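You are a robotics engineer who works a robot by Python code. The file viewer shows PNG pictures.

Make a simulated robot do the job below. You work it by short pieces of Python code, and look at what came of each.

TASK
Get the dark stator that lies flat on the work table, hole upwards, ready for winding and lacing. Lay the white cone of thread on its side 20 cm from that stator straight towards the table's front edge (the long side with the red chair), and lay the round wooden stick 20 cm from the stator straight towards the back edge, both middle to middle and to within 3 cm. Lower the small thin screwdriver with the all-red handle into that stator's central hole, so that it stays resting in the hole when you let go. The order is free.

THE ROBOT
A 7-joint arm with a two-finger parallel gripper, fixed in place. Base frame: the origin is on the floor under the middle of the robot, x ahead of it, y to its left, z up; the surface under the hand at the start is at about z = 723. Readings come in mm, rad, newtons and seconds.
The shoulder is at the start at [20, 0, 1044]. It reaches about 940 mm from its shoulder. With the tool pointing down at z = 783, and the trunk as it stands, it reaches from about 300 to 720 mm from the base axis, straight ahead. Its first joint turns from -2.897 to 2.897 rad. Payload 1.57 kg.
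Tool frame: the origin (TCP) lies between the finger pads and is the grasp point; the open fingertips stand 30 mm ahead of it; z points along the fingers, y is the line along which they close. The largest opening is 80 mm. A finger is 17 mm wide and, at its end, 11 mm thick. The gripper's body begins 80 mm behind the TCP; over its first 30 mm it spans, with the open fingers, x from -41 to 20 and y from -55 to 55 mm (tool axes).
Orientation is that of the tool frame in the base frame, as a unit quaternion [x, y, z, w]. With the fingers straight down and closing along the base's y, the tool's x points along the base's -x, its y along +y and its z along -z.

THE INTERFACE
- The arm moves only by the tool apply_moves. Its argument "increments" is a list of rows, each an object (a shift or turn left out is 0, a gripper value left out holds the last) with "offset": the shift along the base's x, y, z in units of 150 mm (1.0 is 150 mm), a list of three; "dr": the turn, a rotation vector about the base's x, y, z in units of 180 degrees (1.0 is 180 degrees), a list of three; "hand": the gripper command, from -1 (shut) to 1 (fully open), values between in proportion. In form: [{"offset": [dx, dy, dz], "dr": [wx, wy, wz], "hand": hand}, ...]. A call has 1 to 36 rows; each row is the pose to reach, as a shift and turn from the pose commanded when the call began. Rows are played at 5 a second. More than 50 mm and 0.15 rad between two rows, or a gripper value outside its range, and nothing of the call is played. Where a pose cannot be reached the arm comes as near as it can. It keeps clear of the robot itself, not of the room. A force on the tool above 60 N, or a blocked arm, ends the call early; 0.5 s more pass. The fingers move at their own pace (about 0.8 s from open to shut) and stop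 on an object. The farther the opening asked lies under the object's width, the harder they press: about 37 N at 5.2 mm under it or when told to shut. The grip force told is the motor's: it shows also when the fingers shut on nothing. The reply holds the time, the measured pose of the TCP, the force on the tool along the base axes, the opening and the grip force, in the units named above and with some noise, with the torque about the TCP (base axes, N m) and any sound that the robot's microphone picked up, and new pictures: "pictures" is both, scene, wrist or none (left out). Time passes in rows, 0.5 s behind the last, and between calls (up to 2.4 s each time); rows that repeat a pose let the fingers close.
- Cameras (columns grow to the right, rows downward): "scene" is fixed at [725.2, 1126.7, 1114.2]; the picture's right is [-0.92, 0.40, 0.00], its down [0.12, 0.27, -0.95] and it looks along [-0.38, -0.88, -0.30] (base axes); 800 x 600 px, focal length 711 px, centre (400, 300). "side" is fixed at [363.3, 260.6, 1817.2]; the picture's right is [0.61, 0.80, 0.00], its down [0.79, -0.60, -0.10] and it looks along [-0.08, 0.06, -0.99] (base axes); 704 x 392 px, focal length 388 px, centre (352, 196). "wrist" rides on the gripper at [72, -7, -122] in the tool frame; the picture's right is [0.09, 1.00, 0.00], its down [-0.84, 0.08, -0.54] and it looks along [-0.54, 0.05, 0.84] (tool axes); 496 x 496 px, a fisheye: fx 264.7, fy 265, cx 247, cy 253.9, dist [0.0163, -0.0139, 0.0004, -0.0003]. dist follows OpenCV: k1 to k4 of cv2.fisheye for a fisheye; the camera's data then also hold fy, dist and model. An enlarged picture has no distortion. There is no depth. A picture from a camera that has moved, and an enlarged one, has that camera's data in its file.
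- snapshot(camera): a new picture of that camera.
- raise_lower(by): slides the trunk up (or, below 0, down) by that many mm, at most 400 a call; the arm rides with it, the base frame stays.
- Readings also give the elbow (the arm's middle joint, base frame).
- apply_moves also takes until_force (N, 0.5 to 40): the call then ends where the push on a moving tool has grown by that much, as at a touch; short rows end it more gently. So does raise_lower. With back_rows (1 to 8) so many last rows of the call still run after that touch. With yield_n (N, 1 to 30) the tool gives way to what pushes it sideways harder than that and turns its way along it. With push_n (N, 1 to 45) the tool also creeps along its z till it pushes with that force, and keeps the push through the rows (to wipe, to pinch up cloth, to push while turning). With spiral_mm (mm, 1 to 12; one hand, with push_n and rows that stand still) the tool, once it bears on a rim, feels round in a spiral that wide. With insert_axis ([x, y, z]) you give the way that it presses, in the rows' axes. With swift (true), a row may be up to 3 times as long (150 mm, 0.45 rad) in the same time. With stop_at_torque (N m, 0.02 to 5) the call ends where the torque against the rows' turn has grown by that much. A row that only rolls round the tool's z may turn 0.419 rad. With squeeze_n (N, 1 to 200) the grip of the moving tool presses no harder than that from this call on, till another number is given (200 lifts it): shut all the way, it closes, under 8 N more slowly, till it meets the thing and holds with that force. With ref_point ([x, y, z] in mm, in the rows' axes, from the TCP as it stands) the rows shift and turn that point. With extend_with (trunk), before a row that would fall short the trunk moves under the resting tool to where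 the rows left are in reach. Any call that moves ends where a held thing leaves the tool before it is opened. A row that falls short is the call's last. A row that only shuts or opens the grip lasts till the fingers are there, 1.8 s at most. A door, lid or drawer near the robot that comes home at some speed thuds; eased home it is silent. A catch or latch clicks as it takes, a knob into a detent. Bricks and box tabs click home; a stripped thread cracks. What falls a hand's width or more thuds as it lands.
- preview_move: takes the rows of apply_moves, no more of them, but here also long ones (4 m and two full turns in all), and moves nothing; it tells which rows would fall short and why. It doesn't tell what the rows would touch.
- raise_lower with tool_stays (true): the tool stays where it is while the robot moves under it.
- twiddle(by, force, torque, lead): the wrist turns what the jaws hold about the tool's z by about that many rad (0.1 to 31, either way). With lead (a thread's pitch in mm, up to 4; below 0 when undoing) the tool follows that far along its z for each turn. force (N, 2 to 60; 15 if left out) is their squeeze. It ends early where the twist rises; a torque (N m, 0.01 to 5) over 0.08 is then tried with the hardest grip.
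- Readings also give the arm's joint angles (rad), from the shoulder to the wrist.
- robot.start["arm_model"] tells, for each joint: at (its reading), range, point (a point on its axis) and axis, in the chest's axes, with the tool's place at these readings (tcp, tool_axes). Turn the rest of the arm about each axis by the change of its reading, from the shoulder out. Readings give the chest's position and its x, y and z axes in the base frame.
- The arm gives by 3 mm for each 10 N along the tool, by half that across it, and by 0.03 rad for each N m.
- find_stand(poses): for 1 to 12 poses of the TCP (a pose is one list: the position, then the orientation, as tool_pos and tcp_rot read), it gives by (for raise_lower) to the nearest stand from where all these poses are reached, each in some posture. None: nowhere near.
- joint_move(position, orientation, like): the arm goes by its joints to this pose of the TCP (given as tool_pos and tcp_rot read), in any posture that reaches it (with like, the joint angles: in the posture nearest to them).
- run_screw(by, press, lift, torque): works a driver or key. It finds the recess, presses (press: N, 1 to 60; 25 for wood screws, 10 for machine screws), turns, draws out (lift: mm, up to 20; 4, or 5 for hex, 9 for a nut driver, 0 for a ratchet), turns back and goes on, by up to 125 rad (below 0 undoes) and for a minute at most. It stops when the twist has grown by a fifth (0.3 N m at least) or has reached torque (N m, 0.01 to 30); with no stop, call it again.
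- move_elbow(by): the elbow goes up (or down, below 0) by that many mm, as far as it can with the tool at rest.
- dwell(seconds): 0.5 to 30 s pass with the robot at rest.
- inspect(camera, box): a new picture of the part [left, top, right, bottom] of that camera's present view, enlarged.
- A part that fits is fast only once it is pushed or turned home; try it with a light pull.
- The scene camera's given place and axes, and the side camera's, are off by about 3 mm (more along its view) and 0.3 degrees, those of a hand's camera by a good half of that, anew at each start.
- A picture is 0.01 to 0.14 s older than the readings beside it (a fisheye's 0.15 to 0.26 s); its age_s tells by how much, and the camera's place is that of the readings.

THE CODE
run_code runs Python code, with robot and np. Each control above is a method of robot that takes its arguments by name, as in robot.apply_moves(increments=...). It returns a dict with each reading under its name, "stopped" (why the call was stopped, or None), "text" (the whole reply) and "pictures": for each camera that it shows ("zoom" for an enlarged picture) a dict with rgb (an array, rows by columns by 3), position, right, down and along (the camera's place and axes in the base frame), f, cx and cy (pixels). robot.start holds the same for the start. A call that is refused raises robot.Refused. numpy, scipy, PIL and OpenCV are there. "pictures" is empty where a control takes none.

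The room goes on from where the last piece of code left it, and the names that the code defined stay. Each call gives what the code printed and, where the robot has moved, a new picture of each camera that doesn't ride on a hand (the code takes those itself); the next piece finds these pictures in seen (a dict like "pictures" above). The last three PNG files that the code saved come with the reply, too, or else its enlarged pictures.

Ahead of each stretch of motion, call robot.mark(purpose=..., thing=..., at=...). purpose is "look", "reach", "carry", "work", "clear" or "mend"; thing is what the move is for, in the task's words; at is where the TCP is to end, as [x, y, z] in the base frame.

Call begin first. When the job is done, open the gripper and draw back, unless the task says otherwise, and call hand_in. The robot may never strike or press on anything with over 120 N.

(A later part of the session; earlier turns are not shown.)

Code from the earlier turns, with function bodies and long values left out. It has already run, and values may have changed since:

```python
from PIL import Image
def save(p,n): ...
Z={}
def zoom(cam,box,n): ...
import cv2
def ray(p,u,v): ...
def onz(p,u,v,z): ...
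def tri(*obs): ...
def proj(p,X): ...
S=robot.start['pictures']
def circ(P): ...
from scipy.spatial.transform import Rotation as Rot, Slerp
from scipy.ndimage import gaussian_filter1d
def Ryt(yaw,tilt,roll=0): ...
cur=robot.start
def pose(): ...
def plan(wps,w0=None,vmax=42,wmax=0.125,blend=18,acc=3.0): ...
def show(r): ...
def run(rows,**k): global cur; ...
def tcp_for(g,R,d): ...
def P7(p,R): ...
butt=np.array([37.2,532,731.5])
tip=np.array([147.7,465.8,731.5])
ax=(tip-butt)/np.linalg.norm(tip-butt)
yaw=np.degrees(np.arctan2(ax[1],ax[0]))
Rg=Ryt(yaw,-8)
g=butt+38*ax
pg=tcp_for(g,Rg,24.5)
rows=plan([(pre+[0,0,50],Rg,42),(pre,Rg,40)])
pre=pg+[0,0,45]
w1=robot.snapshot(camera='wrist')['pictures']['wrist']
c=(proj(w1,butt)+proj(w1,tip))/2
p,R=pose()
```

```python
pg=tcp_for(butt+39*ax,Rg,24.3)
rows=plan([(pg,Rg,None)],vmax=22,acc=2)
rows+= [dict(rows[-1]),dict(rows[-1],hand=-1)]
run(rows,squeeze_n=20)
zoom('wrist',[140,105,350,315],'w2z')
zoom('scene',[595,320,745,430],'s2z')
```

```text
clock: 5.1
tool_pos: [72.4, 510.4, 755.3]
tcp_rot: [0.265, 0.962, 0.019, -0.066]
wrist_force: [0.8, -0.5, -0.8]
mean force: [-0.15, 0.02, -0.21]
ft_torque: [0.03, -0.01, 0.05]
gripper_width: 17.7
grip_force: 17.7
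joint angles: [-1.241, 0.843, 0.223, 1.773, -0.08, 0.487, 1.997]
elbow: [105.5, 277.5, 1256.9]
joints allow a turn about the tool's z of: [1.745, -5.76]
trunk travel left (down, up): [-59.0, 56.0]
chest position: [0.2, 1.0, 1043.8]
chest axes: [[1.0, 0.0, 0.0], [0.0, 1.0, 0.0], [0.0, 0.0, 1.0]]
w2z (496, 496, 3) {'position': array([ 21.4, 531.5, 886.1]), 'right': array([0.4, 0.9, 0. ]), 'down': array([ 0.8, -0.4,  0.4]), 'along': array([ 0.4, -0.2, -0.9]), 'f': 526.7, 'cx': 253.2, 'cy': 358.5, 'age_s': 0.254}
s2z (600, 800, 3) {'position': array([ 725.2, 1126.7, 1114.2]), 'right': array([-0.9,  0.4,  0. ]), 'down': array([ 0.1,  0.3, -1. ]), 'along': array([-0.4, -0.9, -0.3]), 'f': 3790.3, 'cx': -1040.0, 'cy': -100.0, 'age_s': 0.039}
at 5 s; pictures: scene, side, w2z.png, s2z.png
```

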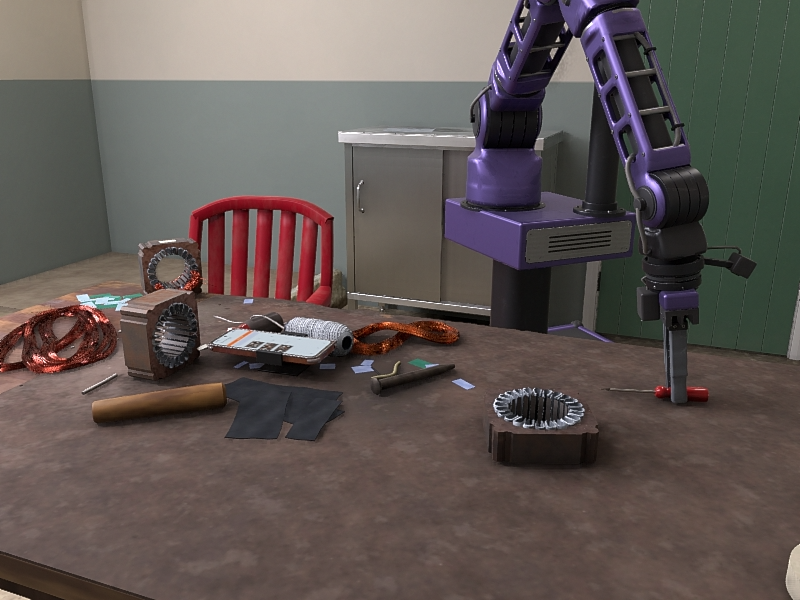

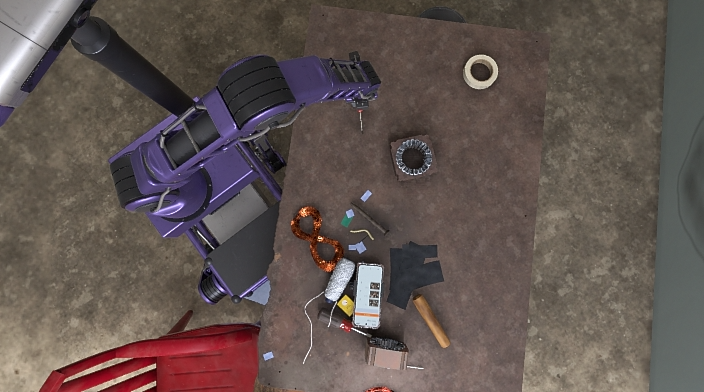

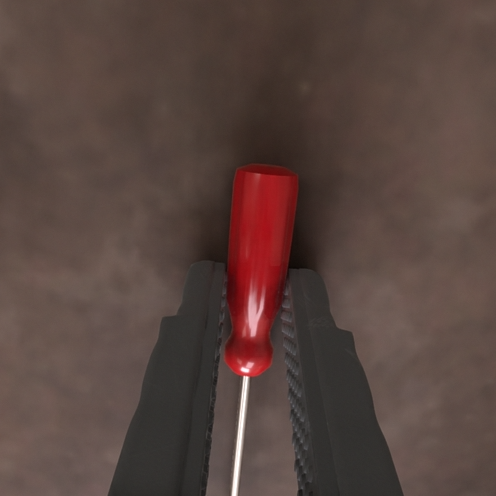

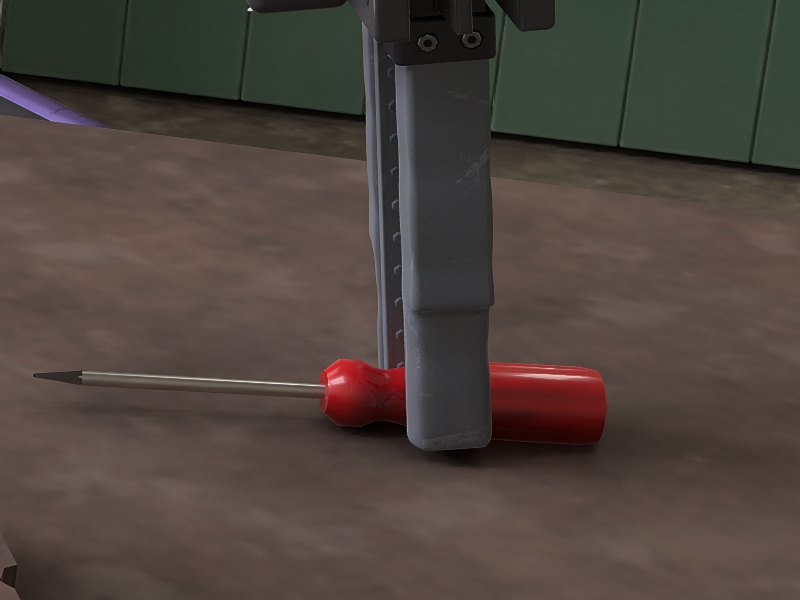

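```python
p,R=pose()
butt_t=R.inv().apply(butt-p);tip_t=R.inv().apply(tip-p);print(butt_t,tip_t)
butt_t[1]=0;tip_t[1]=0
C=np.array([292.,530.,723.])
Rr=Ryt(yaw,33)
bt=C-23.5*ax+[0,0,6.5]
pr=bt-Rr.apply(butt_t);print(pr)
robot.mark(purpose='carry',thing='small thin screwdriver with the all-red handle',at=pr.tolist())
hov=pr+[0,0,52]
rows=plan([(p+[0,0,60],Ryt(yaw,-5),None),(hov+[-25,-2,16],Ryt(yaw,31),None),(hov,Rr,None)])
print(len(rows),robot.preview_move(increments=rows)['text'])
run(rows)
zoom('wrist',[140,90,360,310],'w3z')
zoom('scene',[455,330,635,475],'s3z')
```

```text
[37.6  0.5 29.2] [-90.    0.2  11.6]
[285.3 534.  774.5]
11 every row is in reach
clock: 7.8
tool_pos: [287.7, 533.3, 826.3]
tcp_rot: [0.256, 0.924, -0.074, 0.274]
wrist_force: [-1.1, -0.8, -0.2]
ft_torque: [-0.02, 0.01, -0.01]
gripper_width: 17.7
grip_force: 17.6
joint angles: [-1.4, 1.007, -0.161, 1.25, -0.473, 1.103, 2.107]
elbow: [80.8, 318.9, 1205.1]
joints allow a turn about the tool's z of: [1.396, -5.411]
trunk travel left (down, up): [-59.0, 56.0]
chest position: [0.5, -0.1, 1042.9]
chest axes: [[1.0, 0.0, 0.0], [0.0, 1.0, 0.0], [0.0, 0.0, 1.0]]
w3z (496, 496, 3) {'position': array([173.6, 592.6, 890.1]), 'right': array([ 0.4,  0.9, -0. ]), 'down': array([ 0.4, -0.1,  0.9]), 'along': array([ 0.8, -0.4, -0.4]), 'f': 485.3, 'cx': 240.1, 'cy': 377.6, 'age_s': 0.249}
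s3z (600, 800, 3) {'position': array([ 725.2, 1126.7, 1114.2]), 'right': array([-0.9,  0.4,  0. ]), 'down': array([ 0.1,  0.3, -1. ]), 'along': array([-0.4, -0.9, -0.3]), 'f': 2940.7, 'cx': -200.0, 'cy': -124.1, 'age_s': 0.035}
at 8 s; pictures: scene, side, w3z.png, s3z.png
```

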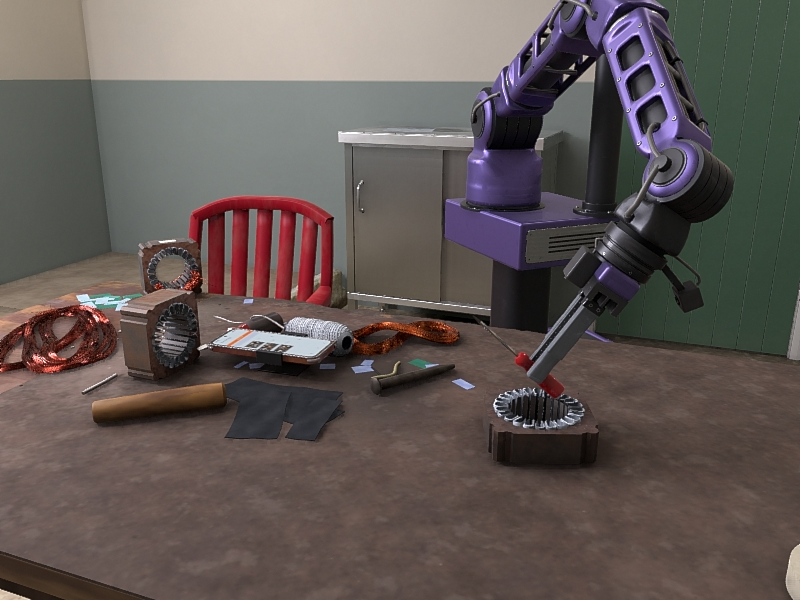

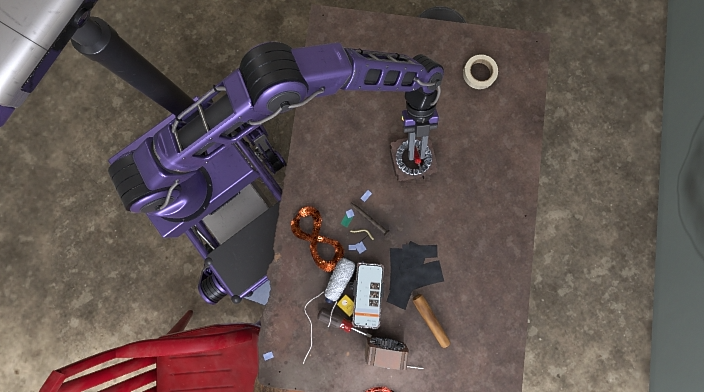

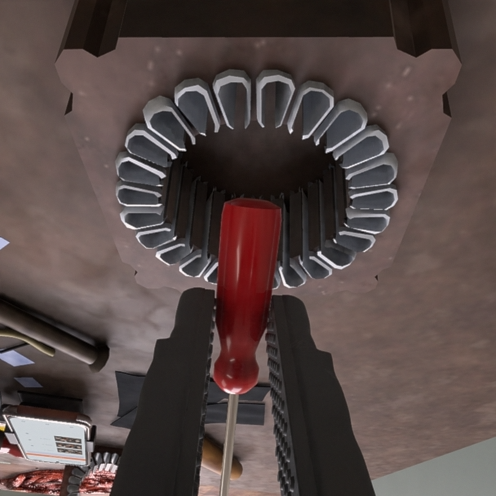

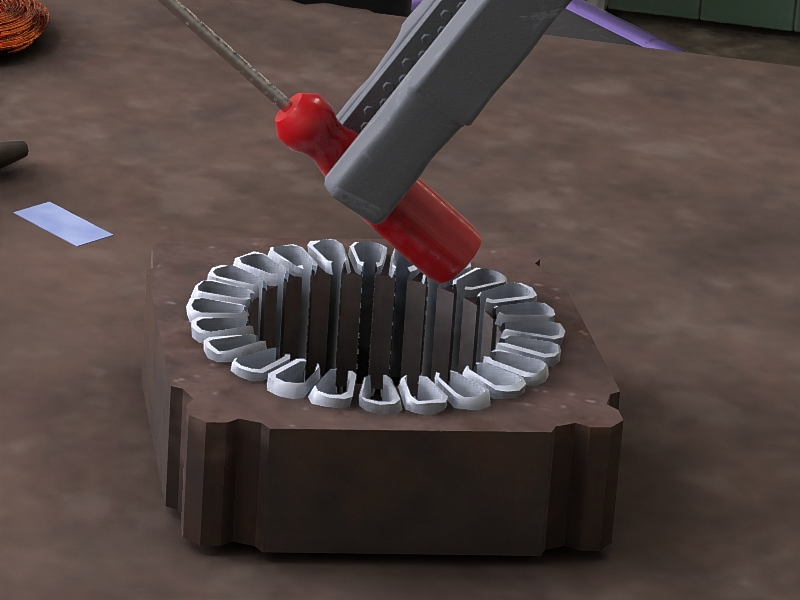

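```python
outer=[(232,70),(275,70),(316,82),(354,101),(381,128),(396,160),(397,192),(389,221),(374,243),(352,262),(188,80),(153,100),(129,127),(117,159),(116,190),(121,217),(136,240),(157,258)]
inner=[(232,127),(270,126),(298,133),(322,147),(339,163),(347,185),(208,133),(186,146),(171,163),(165,185)]
for z in(760,762,764):
    print(z,circ([onz(Z['w3z'],u,v,z) for u,v in outer]),circ([onz(Z['w3z'],u,v,z) for u,v in inner])[:2])
r=robot.snapshot(camera='side');print(r.keys());print(r.get('tool_pos'),r.get('tcp_rot'))
p,R=pose()
for sy in(-8.85,8.85): print(proj(Z['w3z'],p+R.apply([8.5,sy,30])))
print('butt',p+R.apply(butt_t),proj(Z['w3z'],p+R.apply(butt_t)),proj(Z['s3z'],p+R.apply(butt_t)),proj(Z['s3z'],[292,530,763]))
zoom('side',[380,120,450,190],'e4')
```

```text
760 (array([296.1, 530.6]), np.float64(51.08779022304314), array([ 0.5,  0.5, -0.2,  0. , -0.1, -0.2, -0.6, -0.2,  0.1,  0.3,  0.6,
        0.4, -0.2, -1. , -1.2,  0.2,  0.6,  0.4])) (array([295. , 531.5]), np.float64(33.17784070607547))
762 (array([294.2, 531.6]), np.float64(50.30242834413395), array([ 0.4,  0.5, -0.2,  0. , -0.1, -0.2, -0.6, -0.2,  0.1,  0.3,  0.6,
        0.4, -0.2, -1. , -1.2,  0.2,  0.6,  0.4])) (array([293.1, 532.5]), np.float64(32.6678047228897))
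764 (array([292.3, 532.5]), np.float64(49.51706646522245), array([ 0.4,  0.5, -0.2,  0. , -0.1, -0.2, -0.6, -0.2,  0.1,  0.3,  0.6,
        0.3, -0.2, -1. , -1.2,  0.2,  0.6,  0.4])) (array([291.3, 533.4]), np.float64(32.157768739707265))
dict_keys(['stopped', 'text', 'taken', 'pictures'])
None None
[218.3 289.3]
[270.4 293.7]
butt [274.3 541.5 781.3] [253.6 203.2] [475.  271.8] [390.4 328.5]
e4 (392, 704, 3) {'position': array([ 363.3,  260.6, 1817.2]), 'right': array([0.6, 0.8, 0. ]), 'down': array([ 0.8, -0.6, -0.1]), 'along': array([-0.1,  0.1, -1. ]), 'f': 2173.7, 'cx': -0.8, 'cy': 425.6, 'age_s': 0.026}
at 8 s; pictures: e4.png
```

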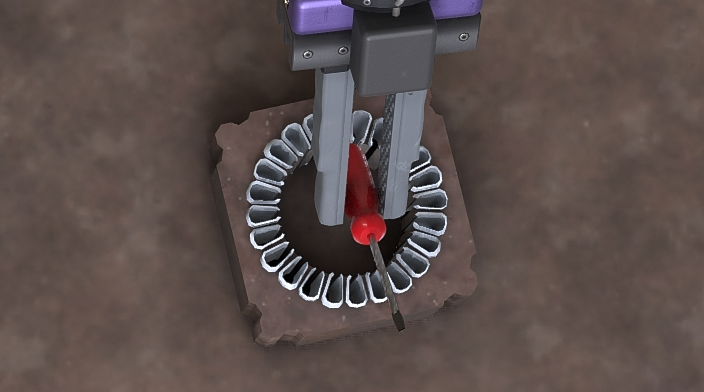

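```python
def camM(p): return np.c_[p['right'],p['down'],p['along']]
R0=Rot.from_quat(robot.start['tcp_rot']);cam_t=R0.inv().apply(S['wrist']['position']-np.array(robot.start['tool_pos']));cam_R=R0.inv()*Rot.from_matrix(camM(S['wrist']))
def fresh():
    w=robot.snapshot(camera='wrist')['pictures']['wrist'];R=Rot.from_matrix(camM(w))*cam_R.inv();return w['position']-R.apply(cam_t),R
print(cam_t,fresh()[0],pose()[0])
print('bulb rel ring (side)',onz(Z['e4'],368,229,820)[:2]-[297,526.1],' model',(p+R.apply(butt_t+(tip_t-butt_t)*58/129))[:2]-[293.3,532.3])
C=np.array([293.3,532.2,723.])
pr=C-23.3*ax+[0,0,5.8]-Rr.apply(butt_t);print(pr)
robot.mark(purpose='carry',thing='small thin screwdriver with the all-red handle',at=pr.tolist())
rows=plan([(pr+[0,0,42],Rr,None),(pr,Rr,None)],vmax=5,blend=3,acc=1)
run(rows,until_force=3)
zoom('wrist',[130,90,370,330],'w4z')
zoom('scene',[455,330,635,475],'s4z')
```

```text
[  72.9   -7.5 -121.4] [286.9 534.2 828.1] [287.7 533.3 826.3]
bulb rel ring (side) [ 17.3 -12.4]  model [ 18.6 -13.4]
[286.7 536.1 773.8]
clock: 10.6
tool_pos: [284.2, 537.4, 776.1]
tcp_rot: [0.258, 0.923, -0.074, 0.274]
wrist_force: [-0.4, 0.1, 0.9]
ft_torque: [0.04, 0.01, -0.01]
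gripper_width: 17.7
grip_force: 18.2
joint angles: [-1.403, 1.11, -0.166, 1.208, -0.469, 1.051, 2.142]
elbow: [83.0, 332.5, 1171.6]
joints allow a turn about the tool's z of: [1.396, -5.411]
trunk travel left (down, up): [-59.0, 56.0]
chest position: [0.5, -0.2, 1042.9]
chest axes: [[1.0, 0.0, 0.0001], [0.0, 1.0, 0.0001], [-0.0001, -0.0001, 1.0]]
w4z (496, 496, 3) {'position': array([172.9, 595.1, 837.6]), 'right': array([ 0.4,  0.9, -0. ]), 'down': array([ 0.4, -0.1,  0.9]), 'along': array([ 0.8, -0.4, -0.4]), 'f': 438.5, 'cx': 240.4, 'cy': 347.9, 'age_s': 0.228}
s4z (600, 800, 3) {'position': array([ 725.2, 1126.7, 1114.2]), 'right': array([-0.9,  0.4,  0. ]), 'down': array([ 0.1,  0.3, -1. ]), 'along': array([-0.4, -0.9, -0.3]), 'f': 2940.7, 'cx': -200.0, 'cy': -124.1, 'age_s': 0.047}
at 11 s; pictures: scene, side, w4z.png, s4z.png
```

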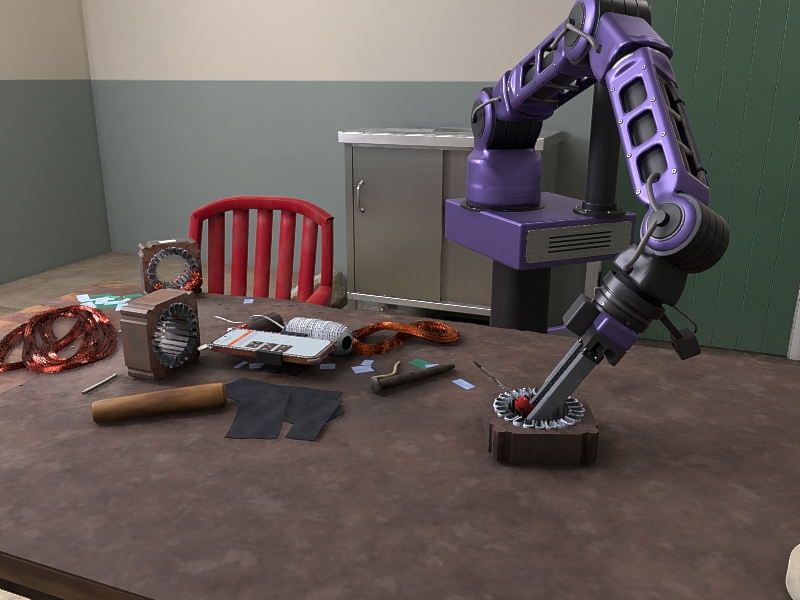

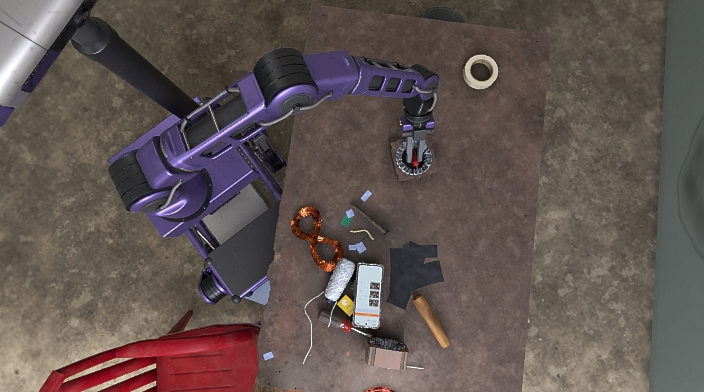

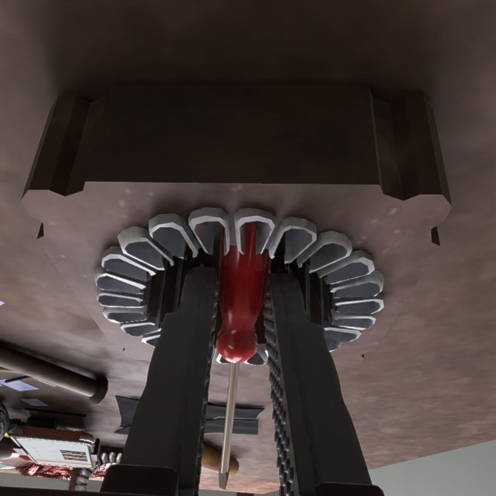

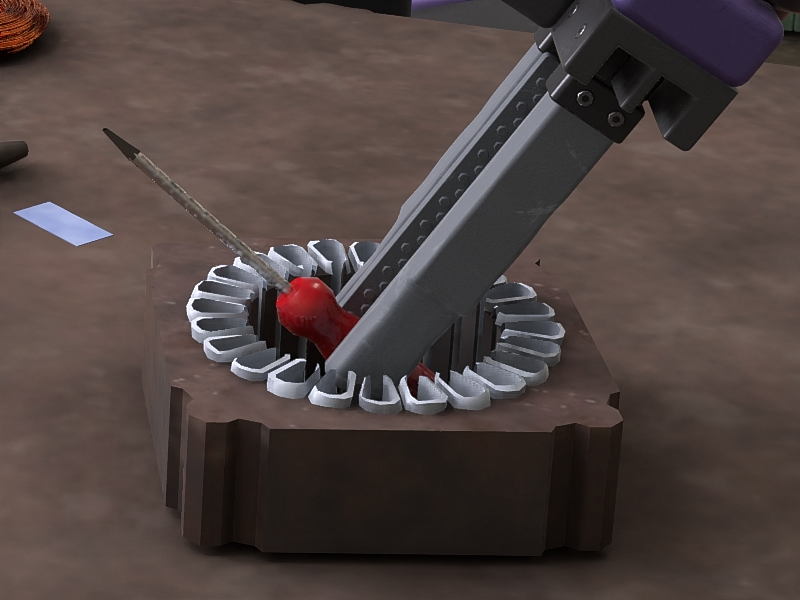

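```python
o=(np.array([1,-0.5,-2.6])/150).tolist()
run([{'offset':o}],until_force=2.5)
p,R=pose()
robot.mark(purpose='clear',thing='small thin screwdriver with the all-red handle',at=(p+[-14,8,75]).tolist())
run([{'hand':25/40-1}])
zoom('wrist',[130,90,370,330],'w5z')
zoom('scene',[455,330,635,475],'s5z')
zoom('side',[380,120,450,190],'e5')
```

```text
clock: 11.5
tool_pos: [284.0, 537.3, 775.8]
tcp_rot: [0.257, 0.923, -0.074, 0.275]
wrist_force: [0.5, 0.1, -0.4]
ft_torque: [-0.03, -0.01, 0.04]
gripper_width: 17.7
grip_force: 17.3
joint angles: [-1.403, 1.112, -0.166, 1.208, -0.468, 1.051, 2.142]
elbow: [83.0, 332.5, 1171.6]
joints allow a turn about the tool's z of: [1.396, -5.411]
trunk travel left (down, up): [-59.0, 56.0]
chest position: [0.5, -0.1, 1042.8]
chest axes: [[1.0, 0.0, 0.0], [0.0, 1.0, 0.0], [0.0, 0.0, 1.0]]
stopped in row 1: the force on the tool changed by as much as was asked; the commanded pose now lies on the row's line, as far along as the tool got
clock: 12.0
tool_pos: [284.0, 537.3, 775.8]
tcp_rot: [0.257, 0.923, -0.074, 0.275]
wrist_force: [1.0, 0.4, -0.6]
mean force: [0.13, -0.29, -0.37]
ft_torque: [0.01, -0.01, 0.01]
gripper_width: 24.5
grip_force: 0.0
joint angles: [-1.405, 1.112, -0.166, 1.208, -0.468, 1.051, 2.142]
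elbow: [83.0, 332.5, 1171.6]
joints allow a turn about the tool's z of: [1.396, -5.411]
trunk travel left (down, up): [-59.0, 56.0]
chest position: [0.5, -0.1, 1042.9]
chest axes: [[1.0, 0.0, 0.0], [0.0, 1.0, 0.0], [0.0, 0.0, 1.0]]
w5z (496, 496, 3) {'position': array([172.6, 595.1, 837.2]), 'right': array([ 0.4,  0.9, -0. ]), 'down': array([ 0.4, -0.1,  0.9]), 'along': array([ 0.8, -0.4, -0.4]), 'f': 438.5, 'cx': 240.4, 'cy': 347.9, 'age_s': 0.252}
s5z (600, 800, 3) {'position': array([ 725.2, 1126.7, 1114.2]), 'right': array([-0.9,  0.4,  0. ]), 'down': array([ 0.1,  0.3, -1. ]), 'along': array([-0.4, -0.9, -0.3]), 'f': 2940.7, 'cx': -200.0, 'cy': -124.1, 'age_s': 0.037}
e5 (392, 704, 3) {'position': array([ 363.3,  260.6, 1817.2]), 'right': array([0.6, 0.8, 0. ]), 'down': array([ 0.8, -0.6, -0.1]), 'along': array([-0.1,  0.1, -1. ]), 'f': 2173.7, 'cx': -0.8, 'cy': 425.6, 'age_s': 0.029}
at 12 s; pictures: scene, side, w5z.png, s5z.png, e5.png
```

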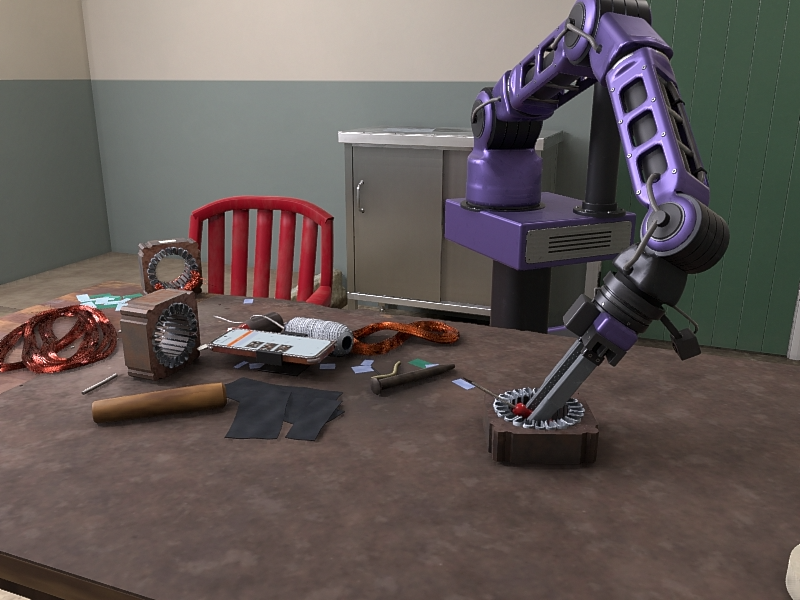

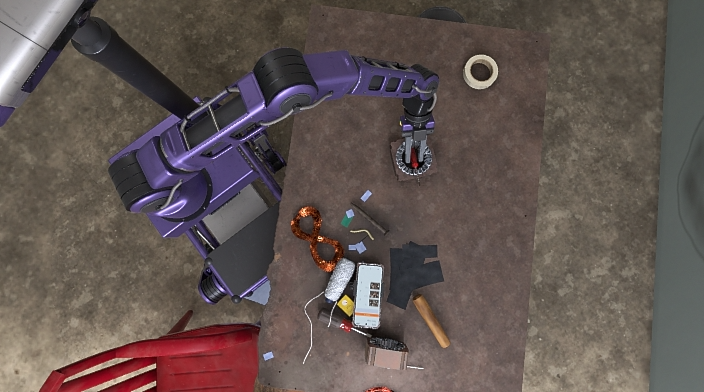

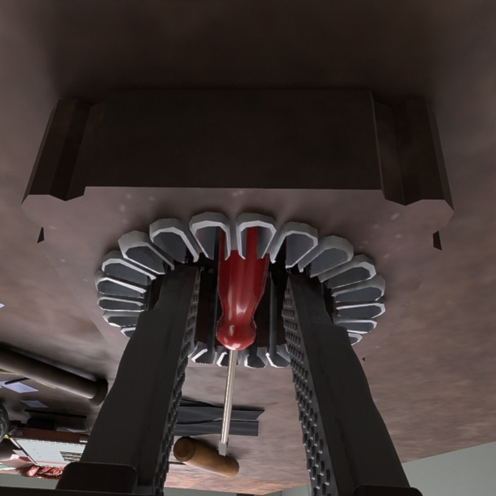

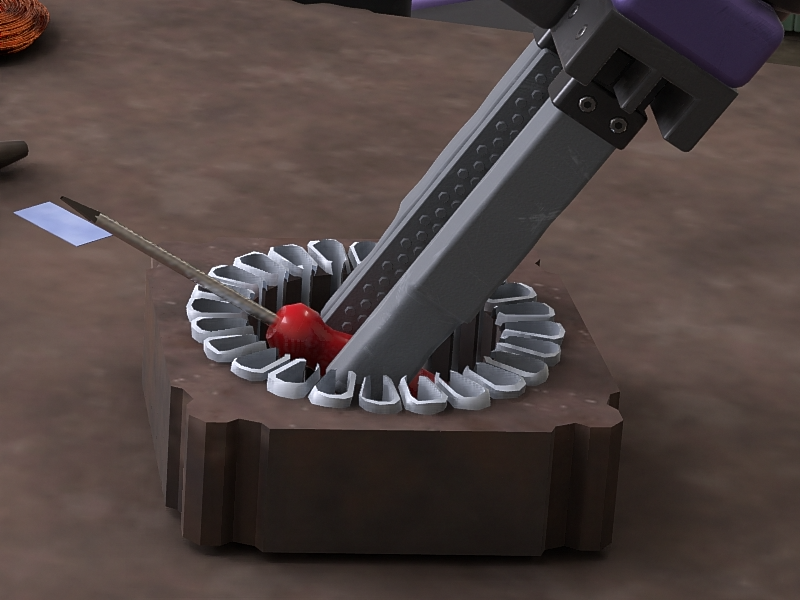

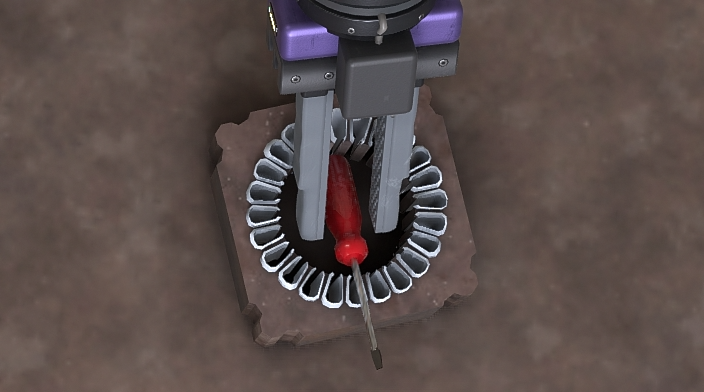

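```python
A=Z['a3']
big=onz(A,395,32,749);small=onz(A,254,335,745);print(big,small)
cax=(small-big);print(np.linalg.norm(cax));cax[2]=0;cax/=np.linalg.norm(cax);cyaw=np.degrees(np.arctan2(cax[1],cax[0]));cy=np.array([-cax[1],cax[0],0]);print(cyaw)
def loc(X): return np.array([(X-big)@cax,(X-big)@cy,X[2]])
for n,u,v,z in [('L1',316,58,749),('R1',437,112,749),('L2',268,165,747),('R2',382,210,747),('L3',232,257,745),('R3',332,298,745),('knob',397,215,745),('knob2',402,236,745),('knob3',420,247,745),('clampA',434,180,768),('clampB',428,286,768),('match',375,283,740),('match2',314,349,740),('match3',432,336,740),('coil',265,117,735),('coil2',295,108,735),('thr',219,262,727),('thr2',311,333,745),('phone',457,57,768)]:
    print(n,loc(onz(A,u,v,z)))
print(tri((A,428,286),(Z['c2'],146,281)),tri((A,434,180),(Z['c2'],316,293)),tri((A,311,333),(Z['c2'],162,257)))
```

```text
[410.1 213.  749. ] [468.3 101.6 745. ]
125.7886375697355
-62.43645141213612
L1 [ 21.7 -23.1 749. ]
R1 [ 20.5  27.3 749. ]
L2 [ 66.  -22.4 747. ]
R2 [ 62.8  24.  747. ]
L3 [103.1 -20.  745. ]
R3 [100.7  20.9 745. ]
knob [ 62.3  30.1 745. ]
knob2 [ 68.6  35.1 745. ]
knob3 [ 69.4  43.1 745. ]
clampA [ 42.1  36.  768. ]
clampB [ 78.1  50.5 768. ]
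match [ 89.5  33.5 740. ]
match2 [121.6  23.  740. ]
match3 [ 98.2  61.6 740. ]
coil [ 51.5 -31.3 735. ]
coil2 [ 43.4 -22.3 735. ]
thr [109.7 -23.8 727. ]
thr2 [115.9  19.2 745. ]
phone [ -2.6  24.6 768. ]
(array([492.9, 166.3, 762.9]), [1.3, 1.3]) (array([462.6, 191.9, 764.4]), [0.7, 0.7]) (array([479.6, 120.2, 751.8]), [0.5, 0.5])
at 12 s; pictures: none, as the robot has not moved
```

```python
corr=np.array([-3.7,6.0,0])
gc=big+corr+82*cax+0.7*cy;gc[2]=745.5
Rc=Ryt(cyaw,0,14);print('tool z',Rc.apply([0,0,100]),'dot cy',Rc.apply([0,0,100])@cy)
pc=tcp_for(gc,Rc,22);prec=tcp_for(gc,Rc,22+52)
p,R=pose()
wps=[(p+[-7,4,38],Rr,25),(p+[-10,5,85],Ryt(yaw,30),27),(p+[25,-60,105],Ryt(yaw-5,24,2),34),(tcp_for(gc,Rc,22+98),Rc,55),(prec,Rc,55)]
rows=plan(wps,w0=25,blend=14)
print(len(rows),robot.preview_move(increments=rows)['text'])
print(np.array([r['offset'] for r in rows])*150)
assert Rc.apply([0,0,1])@cy>0
robot.mark(purpose='reach',thing='white cone of thread',at=pc.tolist())
run(rows)
zoom('scene',[455,330,635,475],'s6z')
zoom('wrist',[130,90,370,330],'w6z')
zoom('scene',[230,260,390,380],'c6z')
```

```text
tool z [ 21.4  11.2 -97. ] dot cy 24.192189559966785
17 every row is in reach
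[[  -1.2    0.7    6.6]
 [  -4.7    2.7   26.6]
 [  -8.3    4.3   60.1]
 [  -2.3   -9.3   88.5]
 [  15.8  -43.2   99.6]
 [  31.3  -79.9  103.8]
 [  43.8 -118.6  101.8]
 [  56.2 -157.3   99.7]
 [  68.6 -196.    97.5]
 [  81.  -234.8   95.4]
 [  93.4 -273.5   93.3]
 [ 105.8 -312.2   91.2]
 [ 118.2 -351.    89. ]
 [ 130.6 -388.7   86. ]
 [ 139.2 -401.4   67.3]
 [ 143.7 -399.7   48.1]
 [ 145.1 -398.9   41.5]]
clock: 15.9
tool_pos: [430.1, 137.5, 817.5]
tcp_rot: [0.512, 0.85, 0.106, 0.061]
wrist_force: [-0.2, 0.9, 0.5]
ft_torque: [0.03, 0.0, 0.01]
gripper_width: 55.2
grip_force: 0.0
joint angles: [-0.218, 0.506, 0.089, 2.222, 0.051, 0.175, 1.328]
elbow: [219.7, 47.4, 1340.3]
joints allow a turn about the tool's z of: [2.793, -5.585]
trunk travel left (down, up): [-59.0, 56.0]
chest position: [0.4, -0.2, 1042.9]
chest axes: [[1.0, 0.0, 0.0001], [0.0, 1.0, 0.0001], [-0.0001, -0.0001, 1.0]]
s6z (600, 800, 3) {'position': array([ 725.2, 1126.7, 1114.2]), 'right': array([-0.9,  0.4,  0. ]), 'down': array([ 0.1,  0.3, -1. ]), 'along': array([-0.4, -0.9, -0.3]), 'f': 2940.7, 'cx': -200.0, 'cy': -124.1, 'age_s': 0.038}
w6z (496, 496, 3) {'position': array([364.5, 182.5, 932.9]), 'right': array([0.8, 0.5, 0.2]), 'down': array([ 0.3, -0.8,  0.5]), 'along': array([ 0.5, -0.4, -0.8]), 'f': 438.5, 'cx': 240.4, 'cy': 347.9, 'age_s': 0.252}
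c6z (600, 800, 3) {'position': array([ 725.2, 1126.7, 1114.2]), 'right': array([-0.9,  0.4,  0. ]), 'down': array([ 0.1,  0.3, -1. ]), 'along': array([-0.4, -0.9, -0.3]), 'f': 3553.4, 'cx': 850.0, 'cy': 200.0, 'age_s': 0.038}
at 16 s; pictures: scene, side, s6z.png, w6z.png, c6z.png
```

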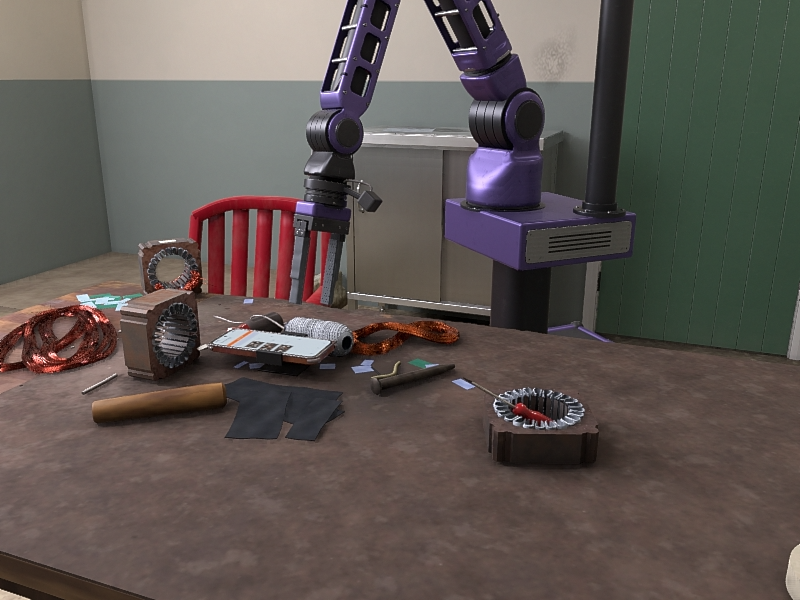

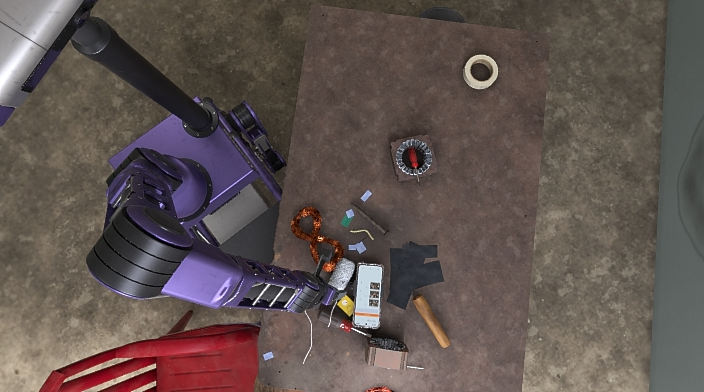

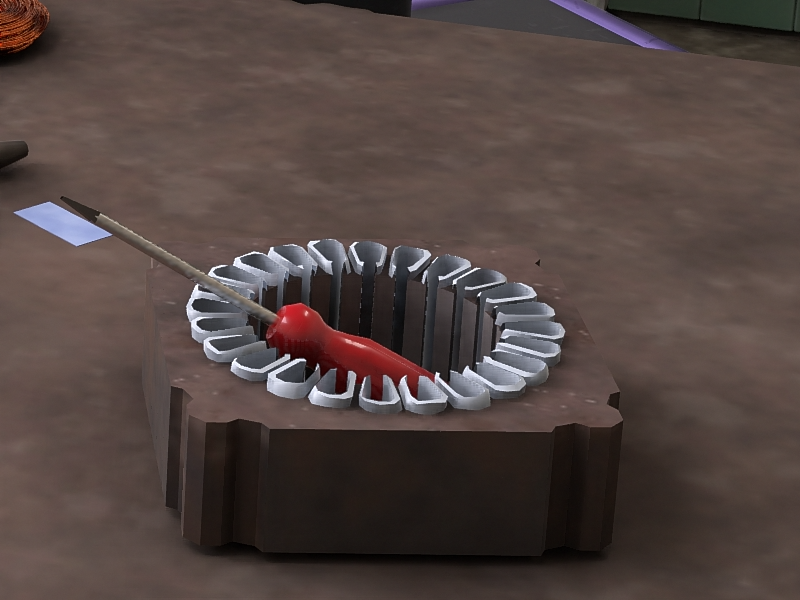

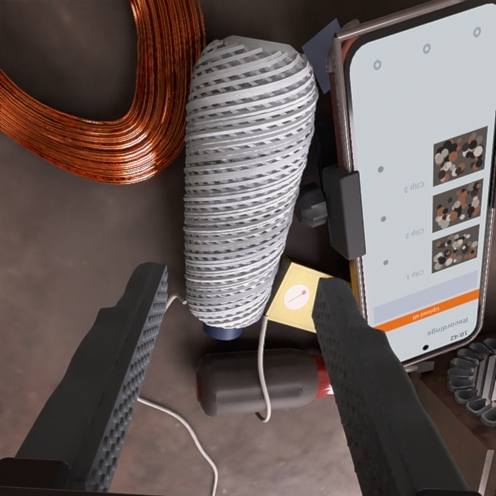

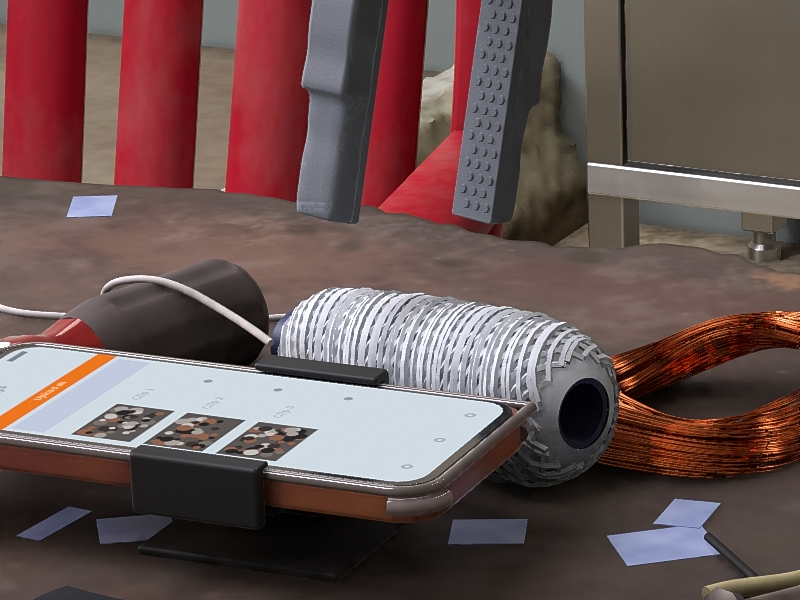

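```python
W=Z['w6z'];Ac=dict(A);Ac['position']=A['position']+corr
def tl(X): return Rc.inv().apply(X-pc)
for n,a,b in [('match',(375,283),(291,262)),('match2',(314,349),(265,318)),('thr2',(311,333),(265,318)),('clampB',(428,286),(348,260)),('knob',(399,222),(299,210)),('dot',(498,93),(377,65)),('thr',(219,262),(175,296))]:
    X,e=tri((Ac,*a),(W,*b));print(n,X,e,'tool',tl(X))
# silhouette: points on plane tool z=22
def onplane(p,u,v,P0,n):
    o,d=ray(p,u,v);return o+d*((P0-o)@n)/(d@n)
for u,v in [(187,100),(317,105),(184,200),(299,200),(184,240),(288,240),(186,290),(274,290)]:
    print((u,v),tl(onplane(W,u,v,gc,Rc.apply([0,0,1]))))
W2=zoom('wrist',[195,150,325,280],'w7z')
im=cv2.resize(W2['rgb'],None,fx=2,fy=2)
for s in(-1,1):
    pts=np.array([proj(W2,pc+Rc.apply([x,s*y,30])) for x,y in[(-8.5,27.5),(8.5,27.5),(8.5,38.5),(-8.5,38.5)]])*2
    cv2.polylines(im,[pts.astype(np.int32)],True,(0,255,0),1)
Image.fromarray(im).save('ov.png')
```

```text
match [478.1 152.4 732.6] [2.1, 2.1] tool [-10.3  28.   42.3]
match2 [482.9 119.6 736.1] [1.8, 1.8] tool [-41.5  18.2  36.3]
thr2 [476.1 123.6 747.6] [2.0, 2.0] tool [-34.8  16.9  24.1]
clampB [488.7 170.2 757.1] [2.0, 2.0] tool [ 0.6 51.  22.7]
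knob [465.9 174.6 731.2] [1.0, 1.0] tool [15.1 27.1 43.5]
dot [449.1 235.4 750.6] [1.2, 1.2] tool [76.8 44.7 27.8]
thr [433.8 110.2 736.5] [2.5, 2.5] tool [-27.2 -28.1  24.3]
(187, 100) [ 57.1 -27.   22. ]
(317, 105) [60.3 23.5 22. ]
(184, 200) [ 19.1 -27.1  22. ]
(299, 200) [23.9 22.6 22. ]
(184, 240) [  1.3 -26.6  22. ]
(288, 240) [ 5.8 20.6 22. ]
(186, 290) [-23.6 -24.9  22. ]
(274, 290) [-19.5  17.7  22. ]
w7z (496, 496, 3) {'position': array([364.5, 182.5, 932.9]), 'right': array([0.8, 0.5, 0.2]), 'down': array([ 0.3, -0.8,  0.5]), 'along': array([ 0.5, -0.4, -0.8]), 'f': 937.1, 'cx': 196.2, 'cy': 399.4, 'age_s': 0.252}
at 16 s; pictures: w7z.png, ov.png
```

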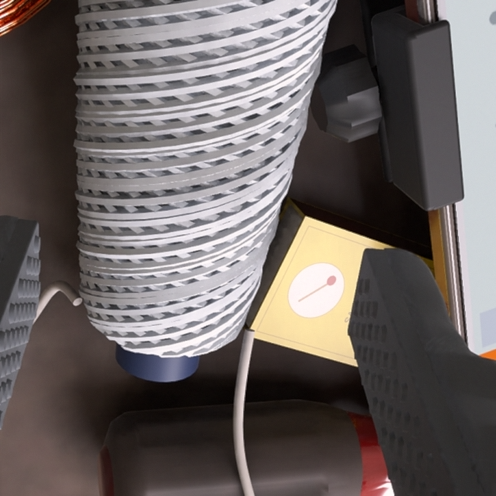

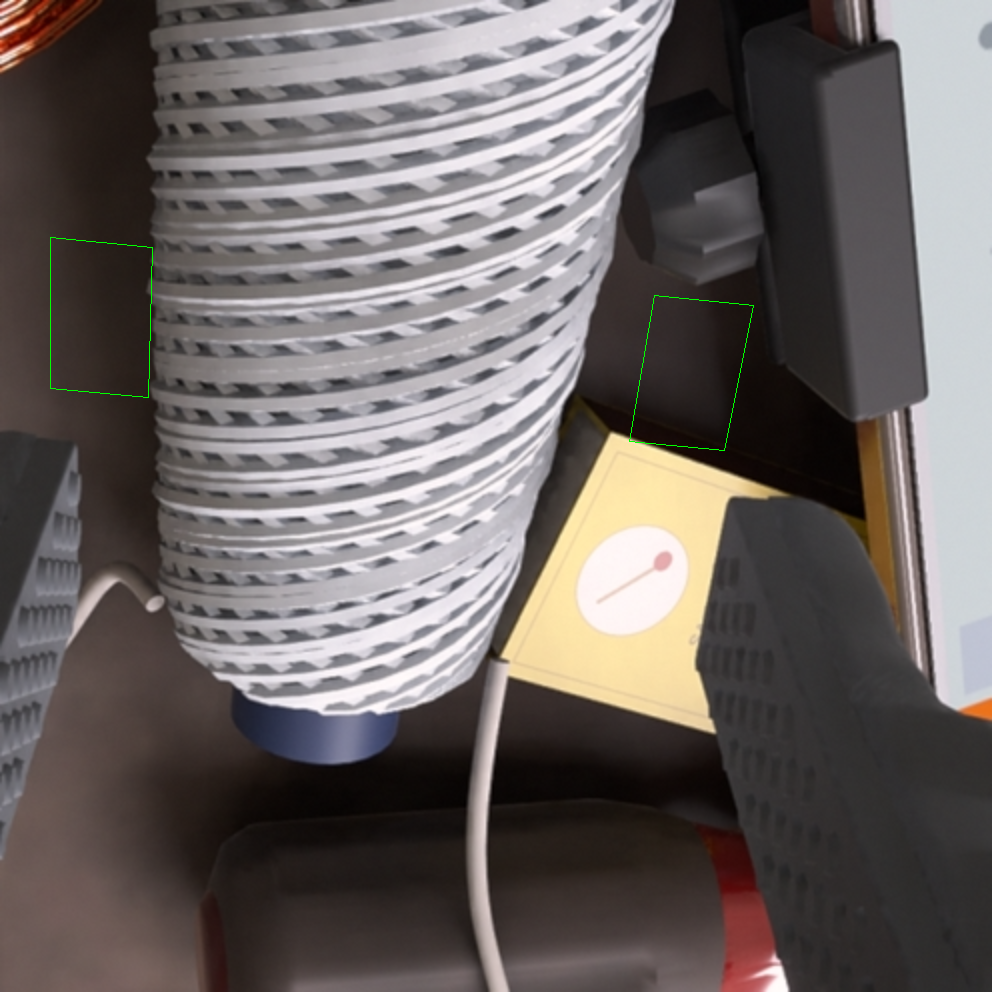

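```python
pc2=pc+Rc.apply([0.5,-2.4,0])
robot.mark(purpose='reach',thing='white cone of thread',at=pc2.tolist())
rows=plan([(pc2+Rc.apply([0,0,-32]),Rc,None),(pc2,Rc,None)],vmax=18,acc=2,blend=5)
rows+=[dict(rows[-1]),dict(rows[-1],hand=-1)]
run(rows,squeeze_n=25)
zoom('wrist',[120,70,380,330],'w8z')
zoom('scene',[230,260,390,380],'c8z')
```

```text
clock: 18.3
tool_pos: [436.7, 143.7, 765.6]
tcp_rot: [0.516, 0.848, 0.101, 0.061]
wrist_force: [0.2, 0.4, -0.4]
mean force: [0.02, 0.2, 0.18]
ft_torque: [-0.02, 0.04, 0.0]
gripper_width: 40.6
grip_force: 21.5
joint angles: [-0.26, 0.66, 0.061, 2.173, 0.059, 0.075, 1.337]
elbow: [258.7, 63.3, 1306.0]
joints allow a turn about the tool's z of: [2.793, -5.585]
trunk travel left (down, up): [-59.0, 56.0]
chest position: [0.5, -0.1, 1042.9]
chest axes: [[1.0, 0.0, 0.0], [0.0, 1.0, 0.0], [0.0, 0.0, 1.0]]
w8z (496, 496, 3) {'position': array([373.3, 190.2, 882.9]), 'right': array([0.8, 0.5, 0.2]), 'down': array([ 0.3, -0.8,  0.5]), 'along': array([ 0.5, -0.4, -0.8]), 'f': 379.9, 'cx': 240.7, 'cy': 362.7, 'age_s': 0.247}
c8z (600, 800, 3) {'position': array([ 725.2, 1126.7, 1114.2]), 'right': array([-0.9,  0.4,  0. ]), 'down': array([ 0.1,  0.3, -1. ]), 'along': array([-0.4, -0.9, -0.3]), 'f': 3553.4, 'cx': 850.0, 'cy': 200.0, 'age_s': 0.033}
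at 18 s; pictures: scene, side, w8z.png, c8z.png
```

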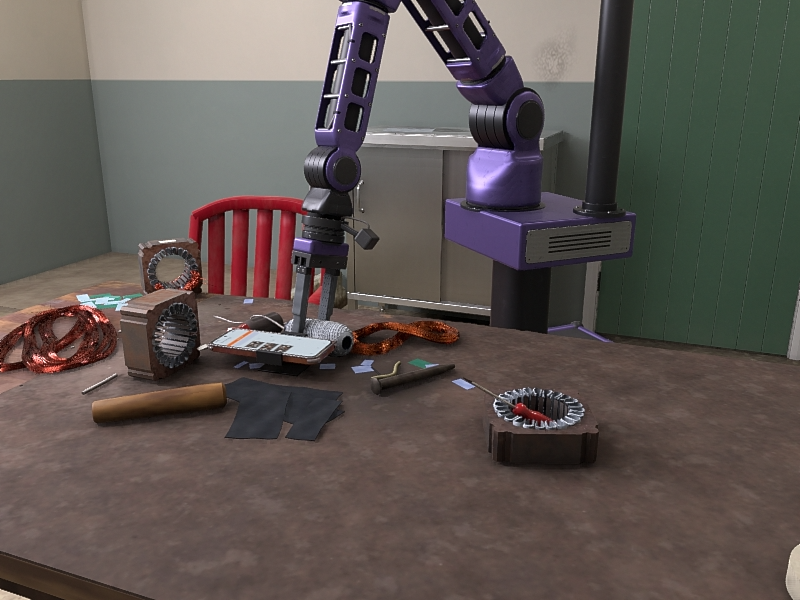

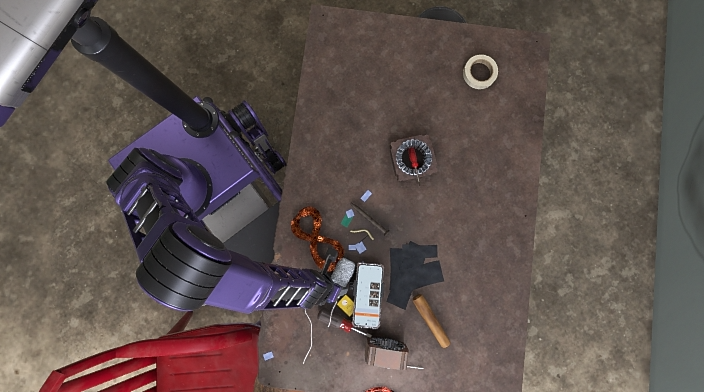

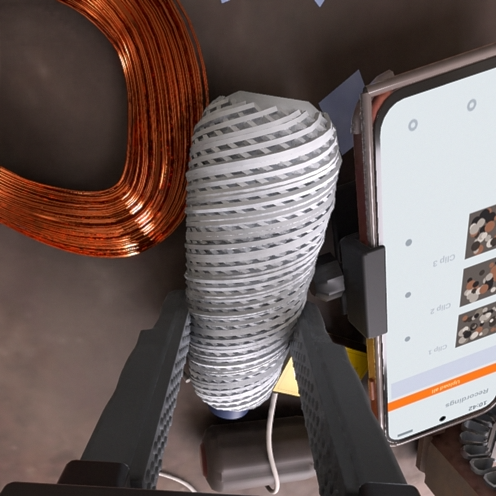

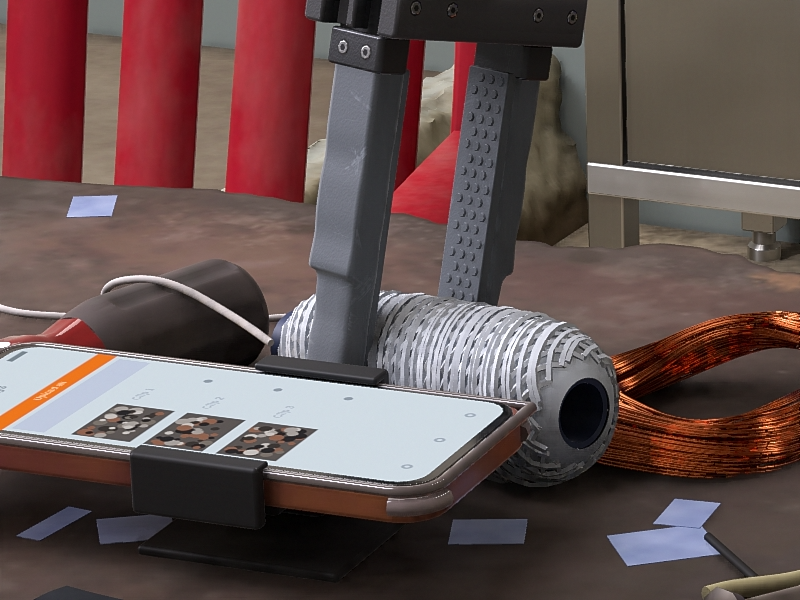

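```python
pcg,Rcg=pose()
mid=big+corr+61*cax-1.7*cy;mid[2]=746
mid_t=Rcg.inv().apply(mid-pcg);print(mid_t)
fr=np.array([np.cos(np.radians(225.2)),np.sin(np.radians(225.2)),0])
Tc=C+200*fr;Ts=C-200*fr;print(Tc,Ts)
Rcp=Rot.from_euler('z',-45-cyaw,degrees=True)*Rcg
pcp=np.r_[Tc[:2],746]-Rcp.apply(mid_t);print(pcp)
robot.mark(purpose='carry',thing='white cone of thread',at=pcp.tolist())
run(plan([(pcg+[0,0,40]-4*cy,Rcg,None),(pcg+[-14,4,66]-4*cy,Rcg,None)],vmax=25,acc=2,blend=8))
zoom('wrist',[120,70,380,330],'w9z')
zoom('scene',[210,240,410,390],'c9z')
```

```text
[19.8  1.5 20.5]
[152.4 390.3 723. ] [434.2 674.1 723. ]
[161.9 371.8 765.6]
clock: 20.0
tool_pos: [420.1, 147.0, 832.4]
tcp_rot: [0.516, 0.848, 0.102, 0.062]
wrist_force: [0.8, -0.5, -0.3]
ft_torque: [0.03, 0.01, 0.02]
gripper_width: 28.9
grip_force: 0.2
joint angles: [-0.297, 0.454, 0.042, 2.243, 0.077, 0.208, 1.353]
elbow: [202.7, 55.9, 1348.6]
joints allow a turn about the tool's z of: [2.618, -5.585]
trunk travel left (down, up): [-59.0, 56.0]
chest position: [0.5, -0.1, 1042.9]
chest axes: [[1.0, 0.0, 0.0], [0.0, 1.0, 0.0], [0.0, 0.0, 1.0]]
stopped in row 5: the held thing left the tool; the commanded pose is now the measured one
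w9z (496, 496, 3) {'position': array([356.1, 192.9, 948.3]), 'right': array([0.8, 0.5, 0.2]), 'down': array([ 0.3, -0.8,  0.5]), 'along': array([ 0.5, -0.4, -0.8]), 'f': 379.9, 'cx': 240.7, 'cy': 362.7, 'age_s': 0.241}
c9z (600, 800, 3) {'position': array([ 725.2, 1126.7, 1114.2]), 'right': array([-0.9,  0.4,  0. ]), 'down': array([ 0.1,  0.3, -1. ]), 'along': array([-0.4, -0.9, -0.3]), 'f': 2842.7, 'cx': 760.0, 'cy': 240.0, 'age_s': 0.031}
at 20 s; pictures: scene, side, w9z.png, c9z.png
```

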